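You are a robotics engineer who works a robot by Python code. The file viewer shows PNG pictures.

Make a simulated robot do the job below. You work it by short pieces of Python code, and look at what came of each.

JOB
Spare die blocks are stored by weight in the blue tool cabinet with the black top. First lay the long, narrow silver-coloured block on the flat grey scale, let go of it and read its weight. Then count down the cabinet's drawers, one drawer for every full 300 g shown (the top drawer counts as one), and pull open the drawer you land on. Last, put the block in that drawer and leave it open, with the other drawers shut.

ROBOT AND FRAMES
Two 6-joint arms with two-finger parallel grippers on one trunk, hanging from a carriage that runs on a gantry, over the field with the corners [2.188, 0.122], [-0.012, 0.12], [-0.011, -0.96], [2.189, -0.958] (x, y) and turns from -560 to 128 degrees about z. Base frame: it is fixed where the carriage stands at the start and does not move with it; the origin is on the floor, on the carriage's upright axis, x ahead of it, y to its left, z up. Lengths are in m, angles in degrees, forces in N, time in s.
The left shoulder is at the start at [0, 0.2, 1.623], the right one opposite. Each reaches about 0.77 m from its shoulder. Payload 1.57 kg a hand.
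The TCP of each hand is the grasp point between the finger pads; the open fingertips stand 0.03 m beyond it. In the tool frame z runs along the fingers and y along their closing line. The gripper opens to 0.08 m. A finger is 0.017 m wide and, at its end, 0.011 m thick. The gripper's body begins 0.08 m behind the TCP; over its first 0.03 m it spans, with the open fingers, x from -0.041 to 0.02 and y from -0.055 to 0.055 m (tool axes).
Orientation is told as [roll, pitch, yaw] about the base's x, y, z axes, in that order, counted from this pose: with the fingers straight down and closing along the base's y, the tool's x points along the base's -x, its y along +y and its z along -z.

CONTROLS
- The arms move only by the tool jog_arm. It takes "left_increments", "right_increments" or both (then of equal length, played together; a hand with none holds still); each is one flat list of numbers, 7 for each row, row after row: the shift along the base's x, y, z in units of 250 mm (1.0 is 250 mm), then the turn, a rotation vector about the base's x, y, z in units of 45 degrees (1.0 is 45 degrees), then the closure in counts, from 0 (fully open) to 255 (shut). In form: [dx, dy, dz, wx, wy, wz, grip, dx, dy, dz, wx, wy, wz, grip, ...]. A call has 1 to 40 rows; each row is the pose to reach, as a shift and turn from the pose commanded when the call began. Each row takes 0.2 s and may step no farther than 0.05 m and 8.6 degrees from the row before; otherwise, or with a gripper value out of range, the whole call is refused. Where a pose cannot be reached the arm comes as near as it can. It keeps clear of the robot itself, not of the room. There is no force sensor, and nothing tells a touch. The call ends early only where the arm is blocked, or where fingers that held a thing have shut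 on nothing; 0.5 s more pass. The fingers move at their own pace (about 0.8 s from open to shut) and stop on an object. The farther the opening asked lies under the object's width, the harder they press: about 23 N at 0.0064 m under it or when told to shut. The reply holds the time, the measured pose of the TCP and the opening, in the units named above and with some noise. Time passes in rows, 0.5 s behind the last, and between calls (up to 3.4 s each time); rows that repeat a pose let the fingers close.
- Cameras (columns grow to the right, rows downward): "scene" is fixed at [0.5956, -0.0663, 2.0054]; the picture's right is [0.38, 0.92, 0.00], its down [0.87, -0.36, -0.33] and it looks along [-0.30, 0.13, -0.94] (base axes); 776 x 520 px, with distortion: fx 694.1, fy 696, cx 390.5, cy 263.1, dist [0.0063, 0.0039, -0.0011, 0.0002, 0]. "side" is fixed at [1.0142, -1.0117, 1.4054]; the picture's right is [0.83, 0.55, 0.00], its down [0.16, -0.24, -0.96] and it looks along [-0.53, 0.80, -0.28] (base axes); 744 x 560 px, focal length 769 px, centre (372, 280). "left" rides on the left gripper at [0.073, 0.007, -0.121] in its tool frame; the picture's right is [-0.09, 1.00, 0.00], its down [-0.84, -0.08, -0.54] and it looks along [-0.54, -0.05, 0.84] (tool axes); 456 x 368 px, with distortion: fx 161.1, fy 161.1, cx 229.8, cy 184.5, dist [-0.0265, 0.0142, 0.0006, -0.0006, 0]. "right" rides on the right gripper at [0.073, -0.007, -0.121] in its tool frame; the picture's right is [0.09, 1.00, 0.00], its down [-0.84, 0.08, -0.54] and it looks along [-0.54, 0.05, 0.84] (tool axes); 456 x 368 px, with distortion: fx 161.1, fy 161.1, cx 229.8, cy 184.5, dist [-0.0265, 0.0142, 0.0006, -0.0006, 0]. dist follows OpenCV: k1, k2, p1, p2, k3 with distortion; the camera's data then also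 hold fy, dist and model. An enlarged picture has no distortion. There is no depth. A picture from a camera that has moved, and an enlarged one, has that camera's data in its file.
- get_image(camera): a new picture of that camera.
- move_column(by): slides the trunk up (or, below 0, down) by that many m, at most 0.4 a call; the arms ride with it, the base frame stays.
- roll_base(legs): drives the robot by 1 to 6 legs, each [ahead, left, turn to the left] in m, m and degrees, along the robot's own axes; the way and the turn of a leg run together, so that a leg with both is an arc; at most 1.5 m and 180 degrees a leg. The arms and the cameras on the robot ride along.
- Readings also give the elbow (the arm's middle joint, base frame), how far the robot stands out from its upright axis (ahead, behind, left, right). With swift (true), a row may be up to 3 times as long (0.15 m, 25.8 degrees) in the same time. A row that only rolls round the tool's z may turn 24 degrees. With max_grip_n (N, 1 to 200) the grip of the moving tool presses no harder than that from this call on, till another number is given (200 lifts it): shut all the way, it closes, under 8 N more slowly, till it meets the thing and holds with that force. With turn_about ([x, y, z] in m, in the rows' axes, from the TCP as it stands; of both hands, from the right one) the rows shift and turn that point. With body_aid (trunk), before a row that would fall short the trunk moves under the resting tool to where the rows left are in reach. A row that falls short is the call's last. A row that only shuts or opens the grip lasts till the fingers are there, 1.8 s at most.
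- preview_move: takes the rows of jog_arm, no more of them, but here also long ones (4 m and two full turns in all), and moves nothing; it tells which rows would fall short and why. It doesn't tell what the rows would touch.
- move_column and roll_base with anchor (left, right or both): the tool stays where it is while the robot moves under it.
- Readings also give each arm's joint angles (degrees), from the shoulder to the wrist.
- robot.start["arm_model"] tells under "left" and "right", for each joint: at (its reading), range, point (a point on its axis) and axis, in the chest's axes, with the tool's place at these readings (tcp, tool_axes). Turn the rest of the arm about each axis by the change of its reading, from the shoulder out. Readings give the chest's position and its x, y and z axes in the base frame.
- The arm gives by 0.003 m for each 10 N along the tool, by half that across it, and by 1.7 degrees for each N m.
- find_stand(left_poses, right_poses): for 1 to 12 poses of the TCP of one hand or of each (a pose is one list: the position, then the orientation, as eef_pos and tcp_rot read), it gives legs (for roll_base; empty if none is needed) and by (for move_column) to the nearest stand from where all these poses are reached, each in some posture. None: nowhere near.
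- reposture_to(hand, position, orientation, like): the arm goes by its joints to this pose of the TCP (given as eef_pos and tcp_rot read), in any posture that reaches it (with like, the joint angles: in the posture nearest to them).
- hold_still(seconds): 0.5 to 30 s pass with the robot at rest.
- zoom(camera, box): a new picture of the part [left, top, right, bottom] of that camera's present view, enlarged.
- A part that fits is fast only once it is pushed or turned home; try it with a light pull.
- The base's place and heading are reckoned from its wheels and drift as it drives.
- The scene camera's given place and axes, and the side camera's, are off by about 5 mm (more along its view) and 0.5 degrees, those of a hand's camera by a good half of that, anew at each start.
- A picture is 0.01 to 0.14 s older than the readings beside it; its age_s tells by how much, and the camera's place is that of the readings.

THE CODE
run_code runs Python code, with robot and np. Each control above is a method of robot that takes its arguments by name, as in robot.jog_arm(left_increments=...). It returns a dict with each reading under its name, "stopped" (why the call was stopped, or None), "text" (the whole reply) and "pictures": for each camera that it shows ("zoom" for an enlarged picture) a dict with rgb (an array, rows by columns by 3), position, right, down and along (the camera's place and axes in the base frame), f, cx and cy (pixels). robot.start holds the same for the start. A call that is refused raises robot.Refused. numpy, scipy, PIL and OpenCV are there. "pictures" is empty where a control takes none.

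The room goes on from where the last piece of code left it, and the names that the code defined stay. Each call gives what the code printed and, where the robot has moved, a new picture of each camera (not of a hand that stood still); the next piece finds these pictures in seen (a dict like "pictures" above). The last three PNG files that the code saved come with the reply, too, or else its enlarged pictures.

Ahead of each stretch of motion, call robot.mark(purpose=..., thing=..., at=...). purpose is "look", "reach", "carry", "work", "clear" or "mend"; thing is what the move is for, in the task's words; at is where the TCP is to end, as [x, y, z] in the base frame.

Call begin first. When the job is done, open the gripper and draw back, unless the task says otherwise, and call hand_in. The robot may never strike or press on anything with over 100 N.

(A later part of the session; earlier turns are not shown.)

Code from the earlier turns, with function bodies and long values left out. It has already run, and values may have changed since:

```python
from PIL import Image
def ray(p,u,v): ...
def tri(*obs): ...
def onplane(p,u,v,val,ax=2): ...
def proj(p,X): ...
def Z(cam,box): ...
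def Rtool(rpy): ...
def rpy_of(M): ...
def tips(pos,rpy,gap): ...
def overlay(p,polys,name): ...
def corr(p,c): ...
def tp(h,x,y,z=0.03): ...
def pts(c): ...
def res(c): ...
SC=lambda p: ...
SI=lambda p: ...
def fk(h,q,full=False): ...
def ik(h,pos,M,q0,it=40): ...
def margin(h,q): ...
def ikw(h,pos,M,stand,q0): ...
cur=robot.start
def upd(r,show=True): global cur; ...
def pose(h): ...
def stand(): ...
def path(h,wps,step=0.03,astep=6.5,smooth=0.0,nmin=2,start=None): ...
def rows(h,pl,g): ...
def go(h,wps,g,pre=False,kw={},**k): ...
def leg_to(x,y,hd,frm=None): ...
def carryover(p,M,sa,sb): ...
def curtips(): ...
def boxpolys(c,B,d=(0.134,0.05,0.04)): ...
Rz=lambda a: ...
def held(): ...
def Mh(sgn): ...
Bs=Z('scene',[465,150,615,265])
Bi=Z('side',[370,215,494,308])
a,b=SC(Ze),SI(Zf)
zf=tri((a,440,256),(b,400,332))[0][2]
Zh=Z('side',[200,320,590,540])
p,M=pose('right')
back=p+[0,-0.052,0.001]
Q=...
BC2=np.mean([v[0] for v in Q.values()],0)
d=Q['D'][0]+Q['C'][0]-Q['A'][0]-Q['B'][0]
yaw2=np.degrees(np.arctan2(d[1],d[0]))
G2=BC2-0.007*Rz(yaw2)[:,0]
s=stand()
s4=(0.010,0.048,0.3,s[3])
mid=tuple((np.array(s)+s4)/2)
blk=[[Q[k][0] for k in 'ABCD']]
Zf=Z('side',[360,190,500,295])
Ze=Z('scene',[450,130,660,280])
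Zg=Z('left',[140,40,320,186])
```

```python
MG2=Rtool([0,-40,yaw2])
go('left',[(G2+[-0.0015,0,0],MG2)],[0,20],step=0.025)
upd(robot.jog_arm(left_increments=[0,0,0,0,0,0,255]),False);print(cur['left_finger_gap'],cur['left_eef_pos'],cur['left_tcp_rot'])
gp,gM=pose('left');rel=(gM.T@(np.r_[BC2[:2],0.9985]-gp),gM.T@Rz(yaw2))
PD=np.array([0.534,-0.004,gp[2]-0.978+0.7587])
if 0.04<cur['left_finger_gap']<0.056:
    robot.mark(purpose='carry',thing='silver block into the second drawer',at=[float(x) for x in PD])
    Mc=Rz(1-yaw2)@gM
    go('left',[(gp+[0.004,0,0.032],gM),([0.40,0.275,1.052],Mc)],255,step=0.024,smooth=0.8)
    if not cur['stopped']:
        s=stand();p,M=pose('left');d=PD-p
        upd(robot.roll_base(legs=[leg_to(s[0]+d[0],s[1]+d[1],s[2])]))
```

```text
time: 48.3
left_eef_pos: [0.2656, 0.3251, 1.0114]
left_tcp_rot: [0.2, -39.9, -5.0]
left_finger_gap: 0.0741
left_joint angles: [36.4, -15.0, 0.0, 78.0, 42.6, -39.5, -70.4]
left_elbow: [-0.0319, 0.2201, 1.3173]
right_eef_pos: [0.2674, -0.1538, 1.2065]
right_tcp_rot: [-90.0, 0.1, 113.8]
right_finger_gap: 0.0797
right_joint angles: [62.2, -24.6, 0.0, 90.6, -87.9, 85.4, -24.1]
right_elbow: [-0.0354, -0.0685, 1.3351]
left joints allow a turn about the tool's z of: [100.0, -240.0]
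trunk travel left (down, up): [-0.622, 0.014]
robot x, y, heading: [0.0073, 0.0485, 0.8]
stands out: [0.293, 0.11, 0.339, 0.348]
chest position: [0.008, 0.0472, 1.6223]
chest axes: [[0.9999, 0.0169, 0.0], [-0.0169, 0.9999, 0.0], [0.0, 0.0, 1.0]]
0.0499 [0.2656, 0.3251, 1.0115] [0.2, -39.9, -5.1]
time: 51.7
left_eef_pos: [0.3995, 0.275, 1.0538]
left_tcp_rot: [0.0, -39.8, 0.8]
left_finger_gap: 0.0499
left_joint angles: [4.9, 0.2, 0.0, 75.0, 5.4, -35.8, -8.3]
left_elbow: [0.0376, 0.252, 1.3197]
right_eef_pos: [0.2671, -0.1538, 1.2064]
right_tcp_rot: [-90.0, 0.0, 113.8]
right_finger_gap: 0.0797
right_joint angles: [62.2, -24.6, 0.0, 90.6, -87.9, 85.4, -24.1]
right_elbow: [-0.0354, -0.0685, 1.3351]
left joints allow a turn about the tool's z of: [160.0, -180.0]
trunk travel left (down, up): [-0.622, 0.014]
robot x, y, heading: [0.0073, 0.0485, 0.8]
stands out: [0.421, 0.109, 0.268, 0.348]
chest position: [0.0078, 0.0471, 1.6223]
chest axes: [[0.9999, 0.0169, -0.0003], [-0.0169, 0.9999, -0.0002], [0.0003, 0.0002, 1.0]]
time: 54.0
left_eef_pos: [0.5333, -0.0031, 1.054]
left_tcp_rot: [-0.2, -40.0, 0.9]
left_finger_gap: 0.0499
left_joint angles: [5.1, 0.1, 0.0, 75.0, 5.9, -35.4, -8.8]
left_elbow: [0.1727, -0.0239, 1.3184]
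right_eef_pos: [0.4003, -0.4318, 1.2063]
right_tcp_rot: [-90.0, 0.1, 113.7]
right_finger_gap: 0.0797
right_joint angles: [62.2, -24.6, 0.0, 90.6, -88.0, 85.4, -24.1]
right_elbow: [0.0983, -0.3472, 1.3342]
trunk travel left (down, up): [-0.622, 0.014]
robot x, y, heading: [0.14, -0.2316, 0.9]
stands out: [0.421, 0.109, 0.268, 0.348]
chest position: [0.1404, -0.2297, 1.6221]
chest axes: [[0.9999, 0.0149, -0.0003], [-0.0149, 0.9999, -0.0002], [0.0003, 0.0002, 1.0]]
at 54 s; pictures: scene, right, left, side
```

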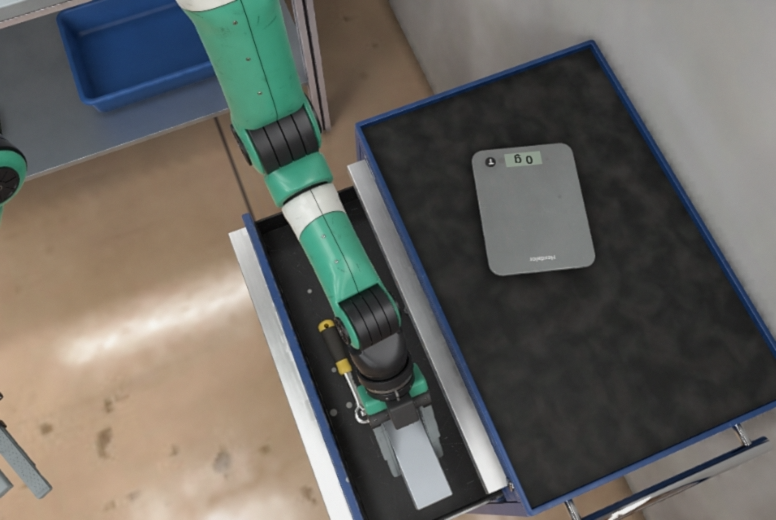

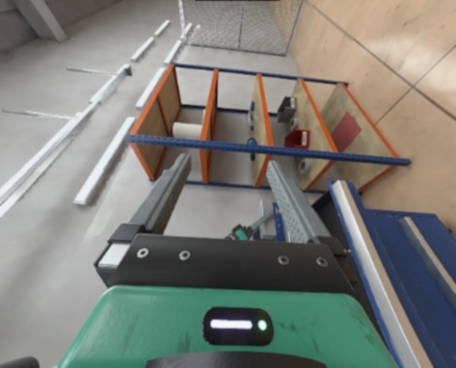

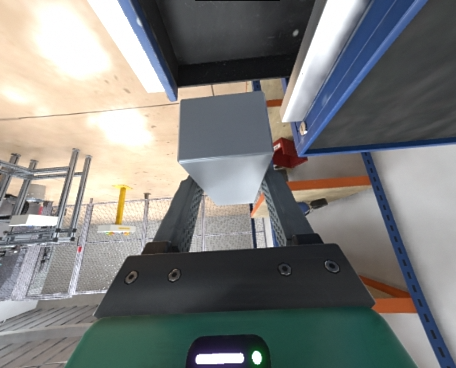

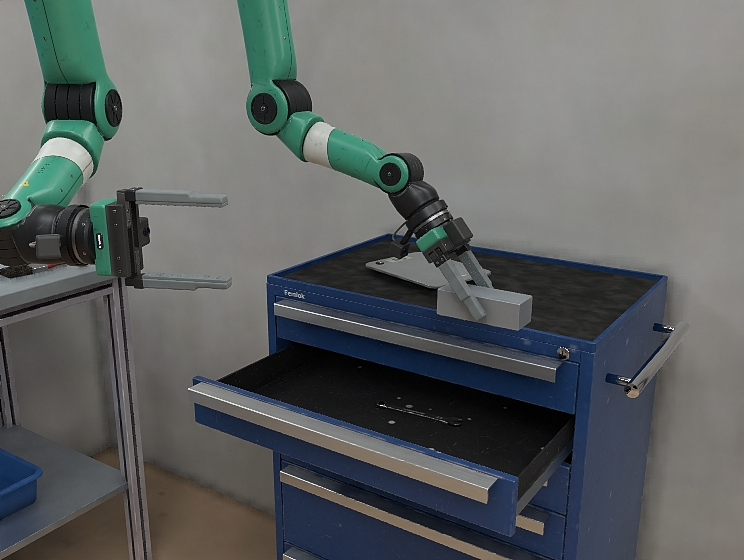

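```python
foot=[np.c_[np.array(held()[1])[:,:2],np.full(4,0.7587)]];print(np.array(held()[1]))
Zf=Z('side',[400,260,620,530]);overlay(SI(Zf),curtips()+held()+foot,'b.png')
Zg=Z('left',[150,0,330,146]);overlay(Zg,curtips()+held()+foot,'c.png')
L=seen['left'];print(onplane(L,180,65,0.7587),onplane(L,290,55,0.7587),onplane(L,180,87,0.825))
for z in (0.835,0.792,0.87,0.90):
    s=stand();print(z,ikw('left',[0.533,-0.003,z],pose('left')[1],(s[0],s[1],s[2],s[3]-0.222),cur['left_joint angles']))
```

```text
[[ 0.4748 -0.0283  1.021 ]
 [ 0.4743  0.0217  1.0208]
 [ 0.6082  0.0233  1.021 ]
 [ 0.6088 -0.0267  1.0213]]
[ 0.6353 -0.0948  0.7587] [0.6373 0.1322 0.7587] [ 0.6301 -0.0904  0.825 ]
0.835 (array([  4.9397,  -0.1452,   0.    ,  76.0066,   5.7319, -36.1271,
        -8.4262]), np.float64(2.0921064511634922e-08))
0.792 (array([  4.9396,   4.7296,   0.    ,  58.2148,   8.5594, -23.3054,
       -11.6601]), np.float64(7.354492883137906e-07))
0.87 (array([  4.9397,  -2.308 ,   0.    ,  87.2985,   4.7582, -45.2185,
        -7.1472]), np.float64(3.975506862293464e-08))
0.9 (array([  4.9397,  -3.2505,   0.    ,  95.6581,   4.2494, -52.6128,
        -6.3753]), np.float64(8.873135071192675e-07))
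at 54 s; pictures: b.png, c.png
```

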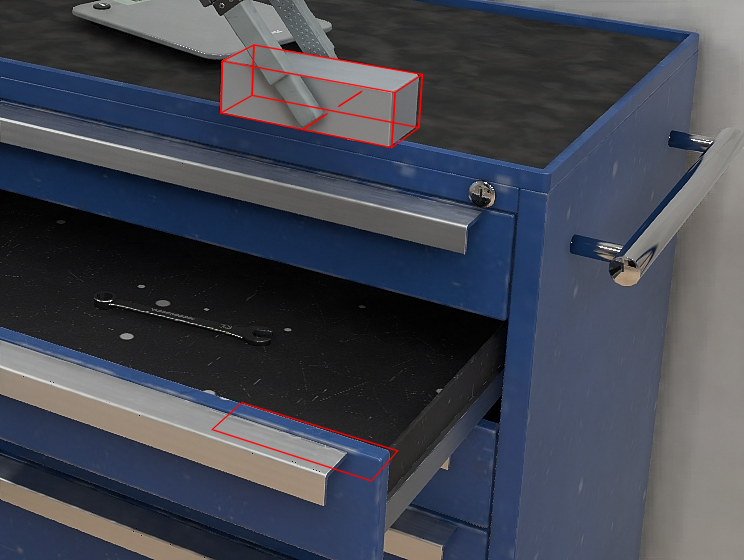

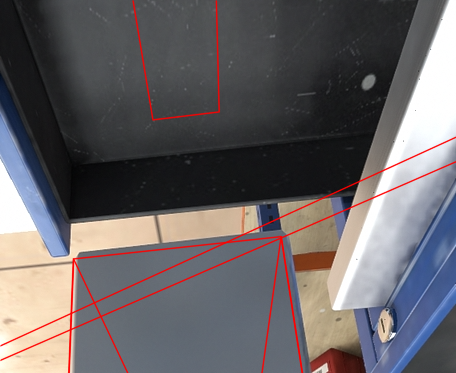

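```python
upd(robot.move_column(by=-0.222))
Ze=Z('scene',[310,370,520,520]);overlay(SC(Ze),curtips()+held()[:1],'a.png')
Zf=Z('side',[380,340,560,475]);overlay(SI(Zf),curtips()+held()[:1],'b.png')
```

```text
time: 57.4
left_eef_pos: [0.5324, -0.0026, 0.8329]
left_tcp_rot: [-0.2, -40.0, 0.9]
left_finger_gap: 0.0499
left_joint angles: [5.1, 0.0, 0.0, 75.2, 6.0, -35.4, -8.8]
left_elbow: [0.1726, -0.0242, 1.097]
right_eef_pos: [0.4004, -0.4312, 0.9851]
right_tcp_rot: [-90.0, 0.1, 113.7]
right_finger_gap: 0.0797
right_joint angles: [62.2, -24.6, 0.0, 90.6, -87.9, 85.4, -24.1]
right_elbow: [0.0972, -0.344, 1.1119]
trunk travel left (down, up): [-0.4, 0.236]
robot x, y, heading: [0.1402, -0.232, 0.9]
stands out: [0.421, 0.109, 0.268, 0.349]
chest position: [0.1395, -0.2298, 1.3994]
chest axes: [[0.9999, 0.0149, -0.0003], [-0.0149, 0.9999, -0.0002], [0.0003, 0.0002, 1.0]]
at 57 s; pictures: scene, right, left, side, a.png, b.png
```

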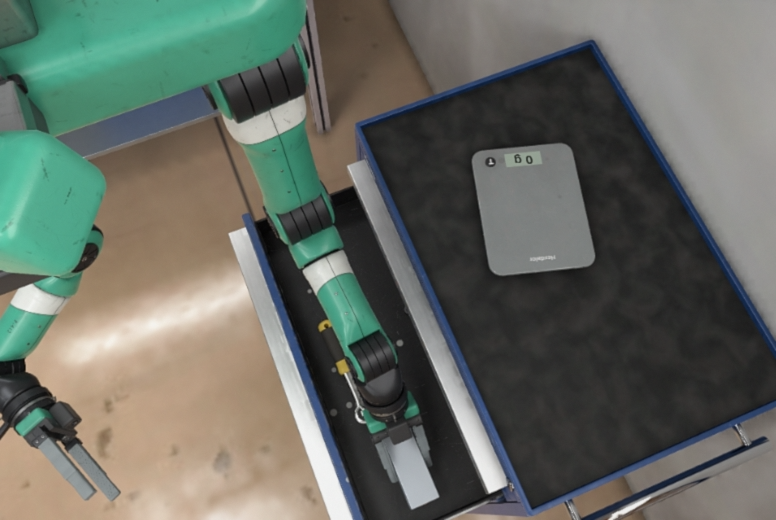

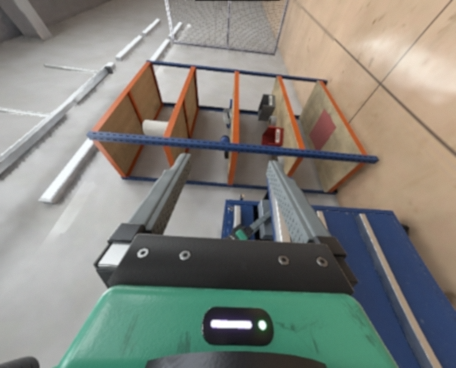

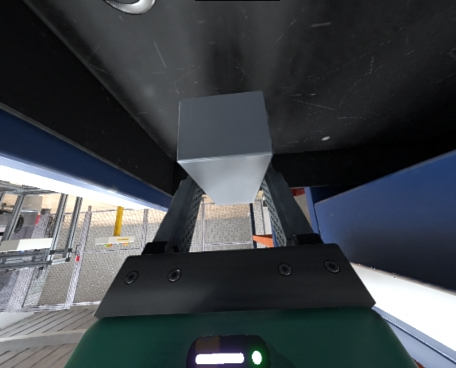

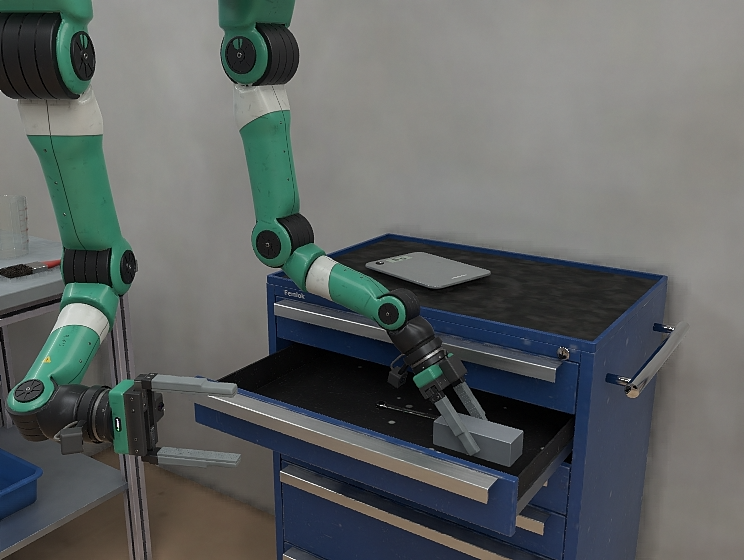

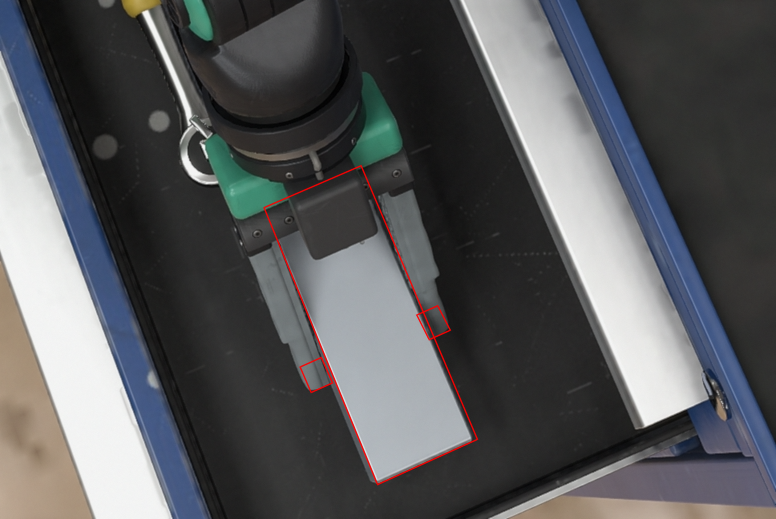

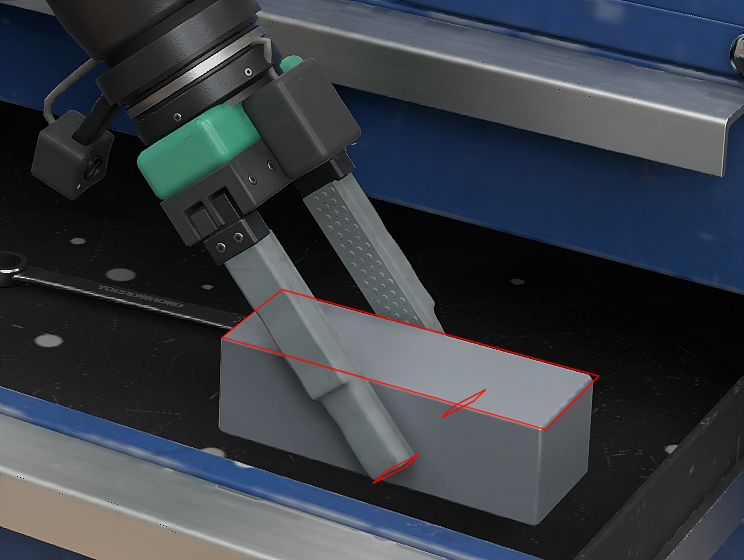

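```python
p,M=pose('left')
go('left',[([p[0],p[1],PD[2]-0.001],M)],255,step=0.012)
if not cur['stopped']:
    p,M=pose('left')
    robot.mark(purpose='clear',thing='silver block in the second drawer',at=[float(x) for x in p+[0,0,0.22]])
    upd(robot.jog_arm(left_increments=[0,0,0,0,0,0,0]),False);print(cur['left_finger_gap'],cur['left_eef_pos'])
    if cur['left_finger_gap']>0.07: upd(robot.move_column(by=0.22))
Ze=Z('scene',[220,160,560,520])
Zf=Z('side',[170,225,690,560])
```

```text
time: 58.8
left_eef_pos: [0.5341, -0.0039, 0.7933]
left_tcp_rot: [0.0, -40.1, 0.8]
left_finger_gap: 0.0499
left_joint angles: [4.9, 4.8, 0.0, 58.1, 8.2, -23.1, -11.3]
left_elbow: [0.1997, -0.0266, 1.1026]
right_eef_pos: [0.4007, -0.4313, 0.9848]
right_tcp_rot: [-90.0, 0.1, 113.7]
right_finger_gap: 0.0797
right_joint angles: [62.2, -24.5, 0.0, 90.5, -87.9, 85.4, -24.2]
right_elbow: [0.0972, -0.344, 1.1119]
left joints allow a turn about the tool's z of: [160.0, -180.0]
trunk travel left (down, up): [-0.4, 0.236]
robot x, y, heading: [0.1402, -0.232, 0.9]
stands out: [0.422, 0.109, 0.268, 0.349]
chest position: [0.1397, -0.2298, 1.3995]
chest axes: [[0.9999, 0.0149, -0.0002], [-0.0149, 0.9999, -0.0002], [0.0002, 0.0002, 1.0]]
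0.08 [0.5347, -0.0034, 0.7904]
time: 62.6
left_eef_pos: [0.5347, -0.0032, 1.0106]
left_tcp_rot: [0.0, -40.1, 0.8]
left_finger_gap: 0.08
left_joint angles: [4.9, 5.1, 0.0, 57.0, 8.5, -22.3, -11.6]
left_elbow: [0.1972, -0.0235, 1.3222]
right_eef_pos: [0.401, -0.4324, 1.2048]
right_tcp_rot: [-90.0, 0.0, 113.7]
right_finger_gap: 0.0797
right_joint angles: [62.3, -24.5, 0.0, 90.3, -87.9, 85.5, -24.3]
right_elbow: [0.0987, -0.343, 1.3287]
trunk travel left (down, up): [-0.62, 0.016]
robot x, y, heading: [0.1402, -0.232, 0.9]
stands out: [0.422, 0.109, 0.276, 0.348]
chest position: [0.1413, -0.2309, 1.6201]
chest axes: [[0.9999, 0.0149, 0.0], [-0.0149, 0.9999, 0.0], [0.0, 0.0, 1.0]]
at 63 s; pictures: scene, right, left, side, 094_zoom.png, 095_zoom.png
```

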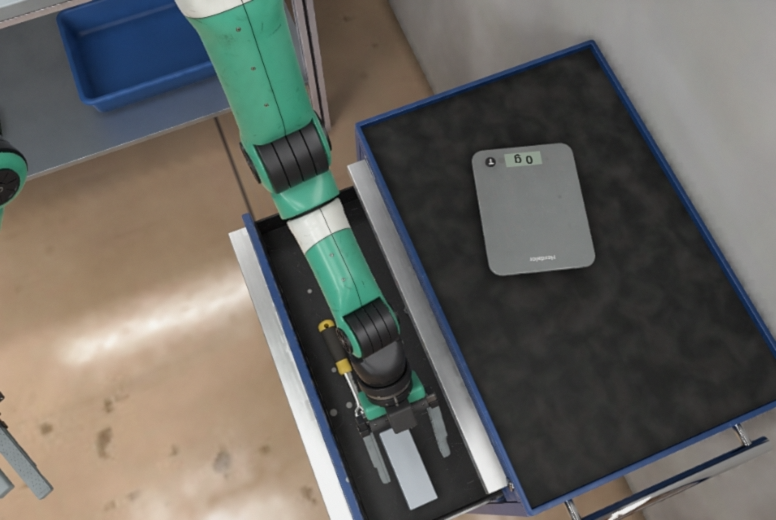

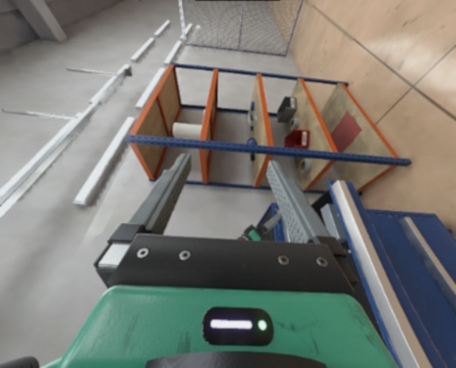

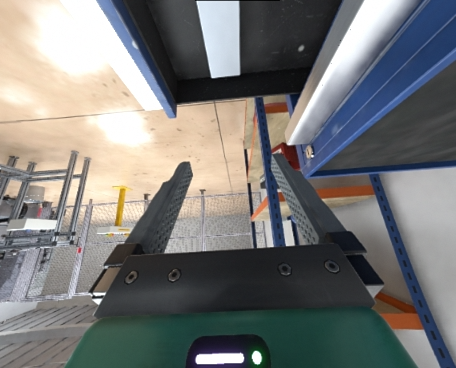

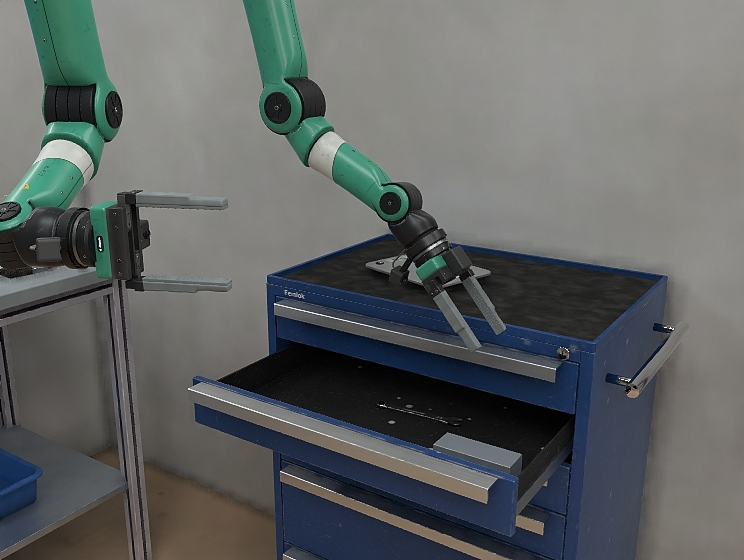

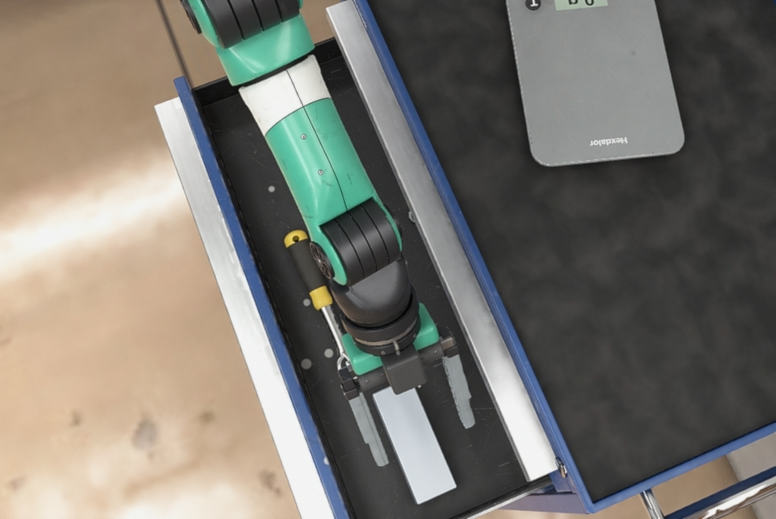

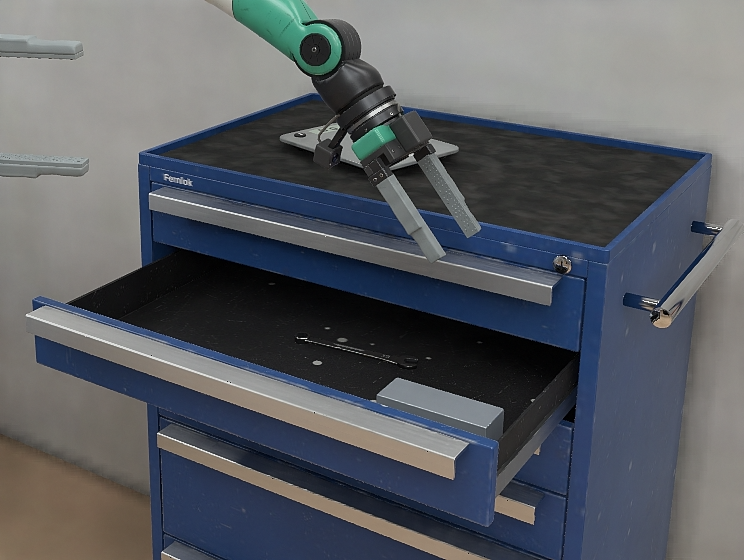

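Request:
hand_in()

```text
Handed in.
```

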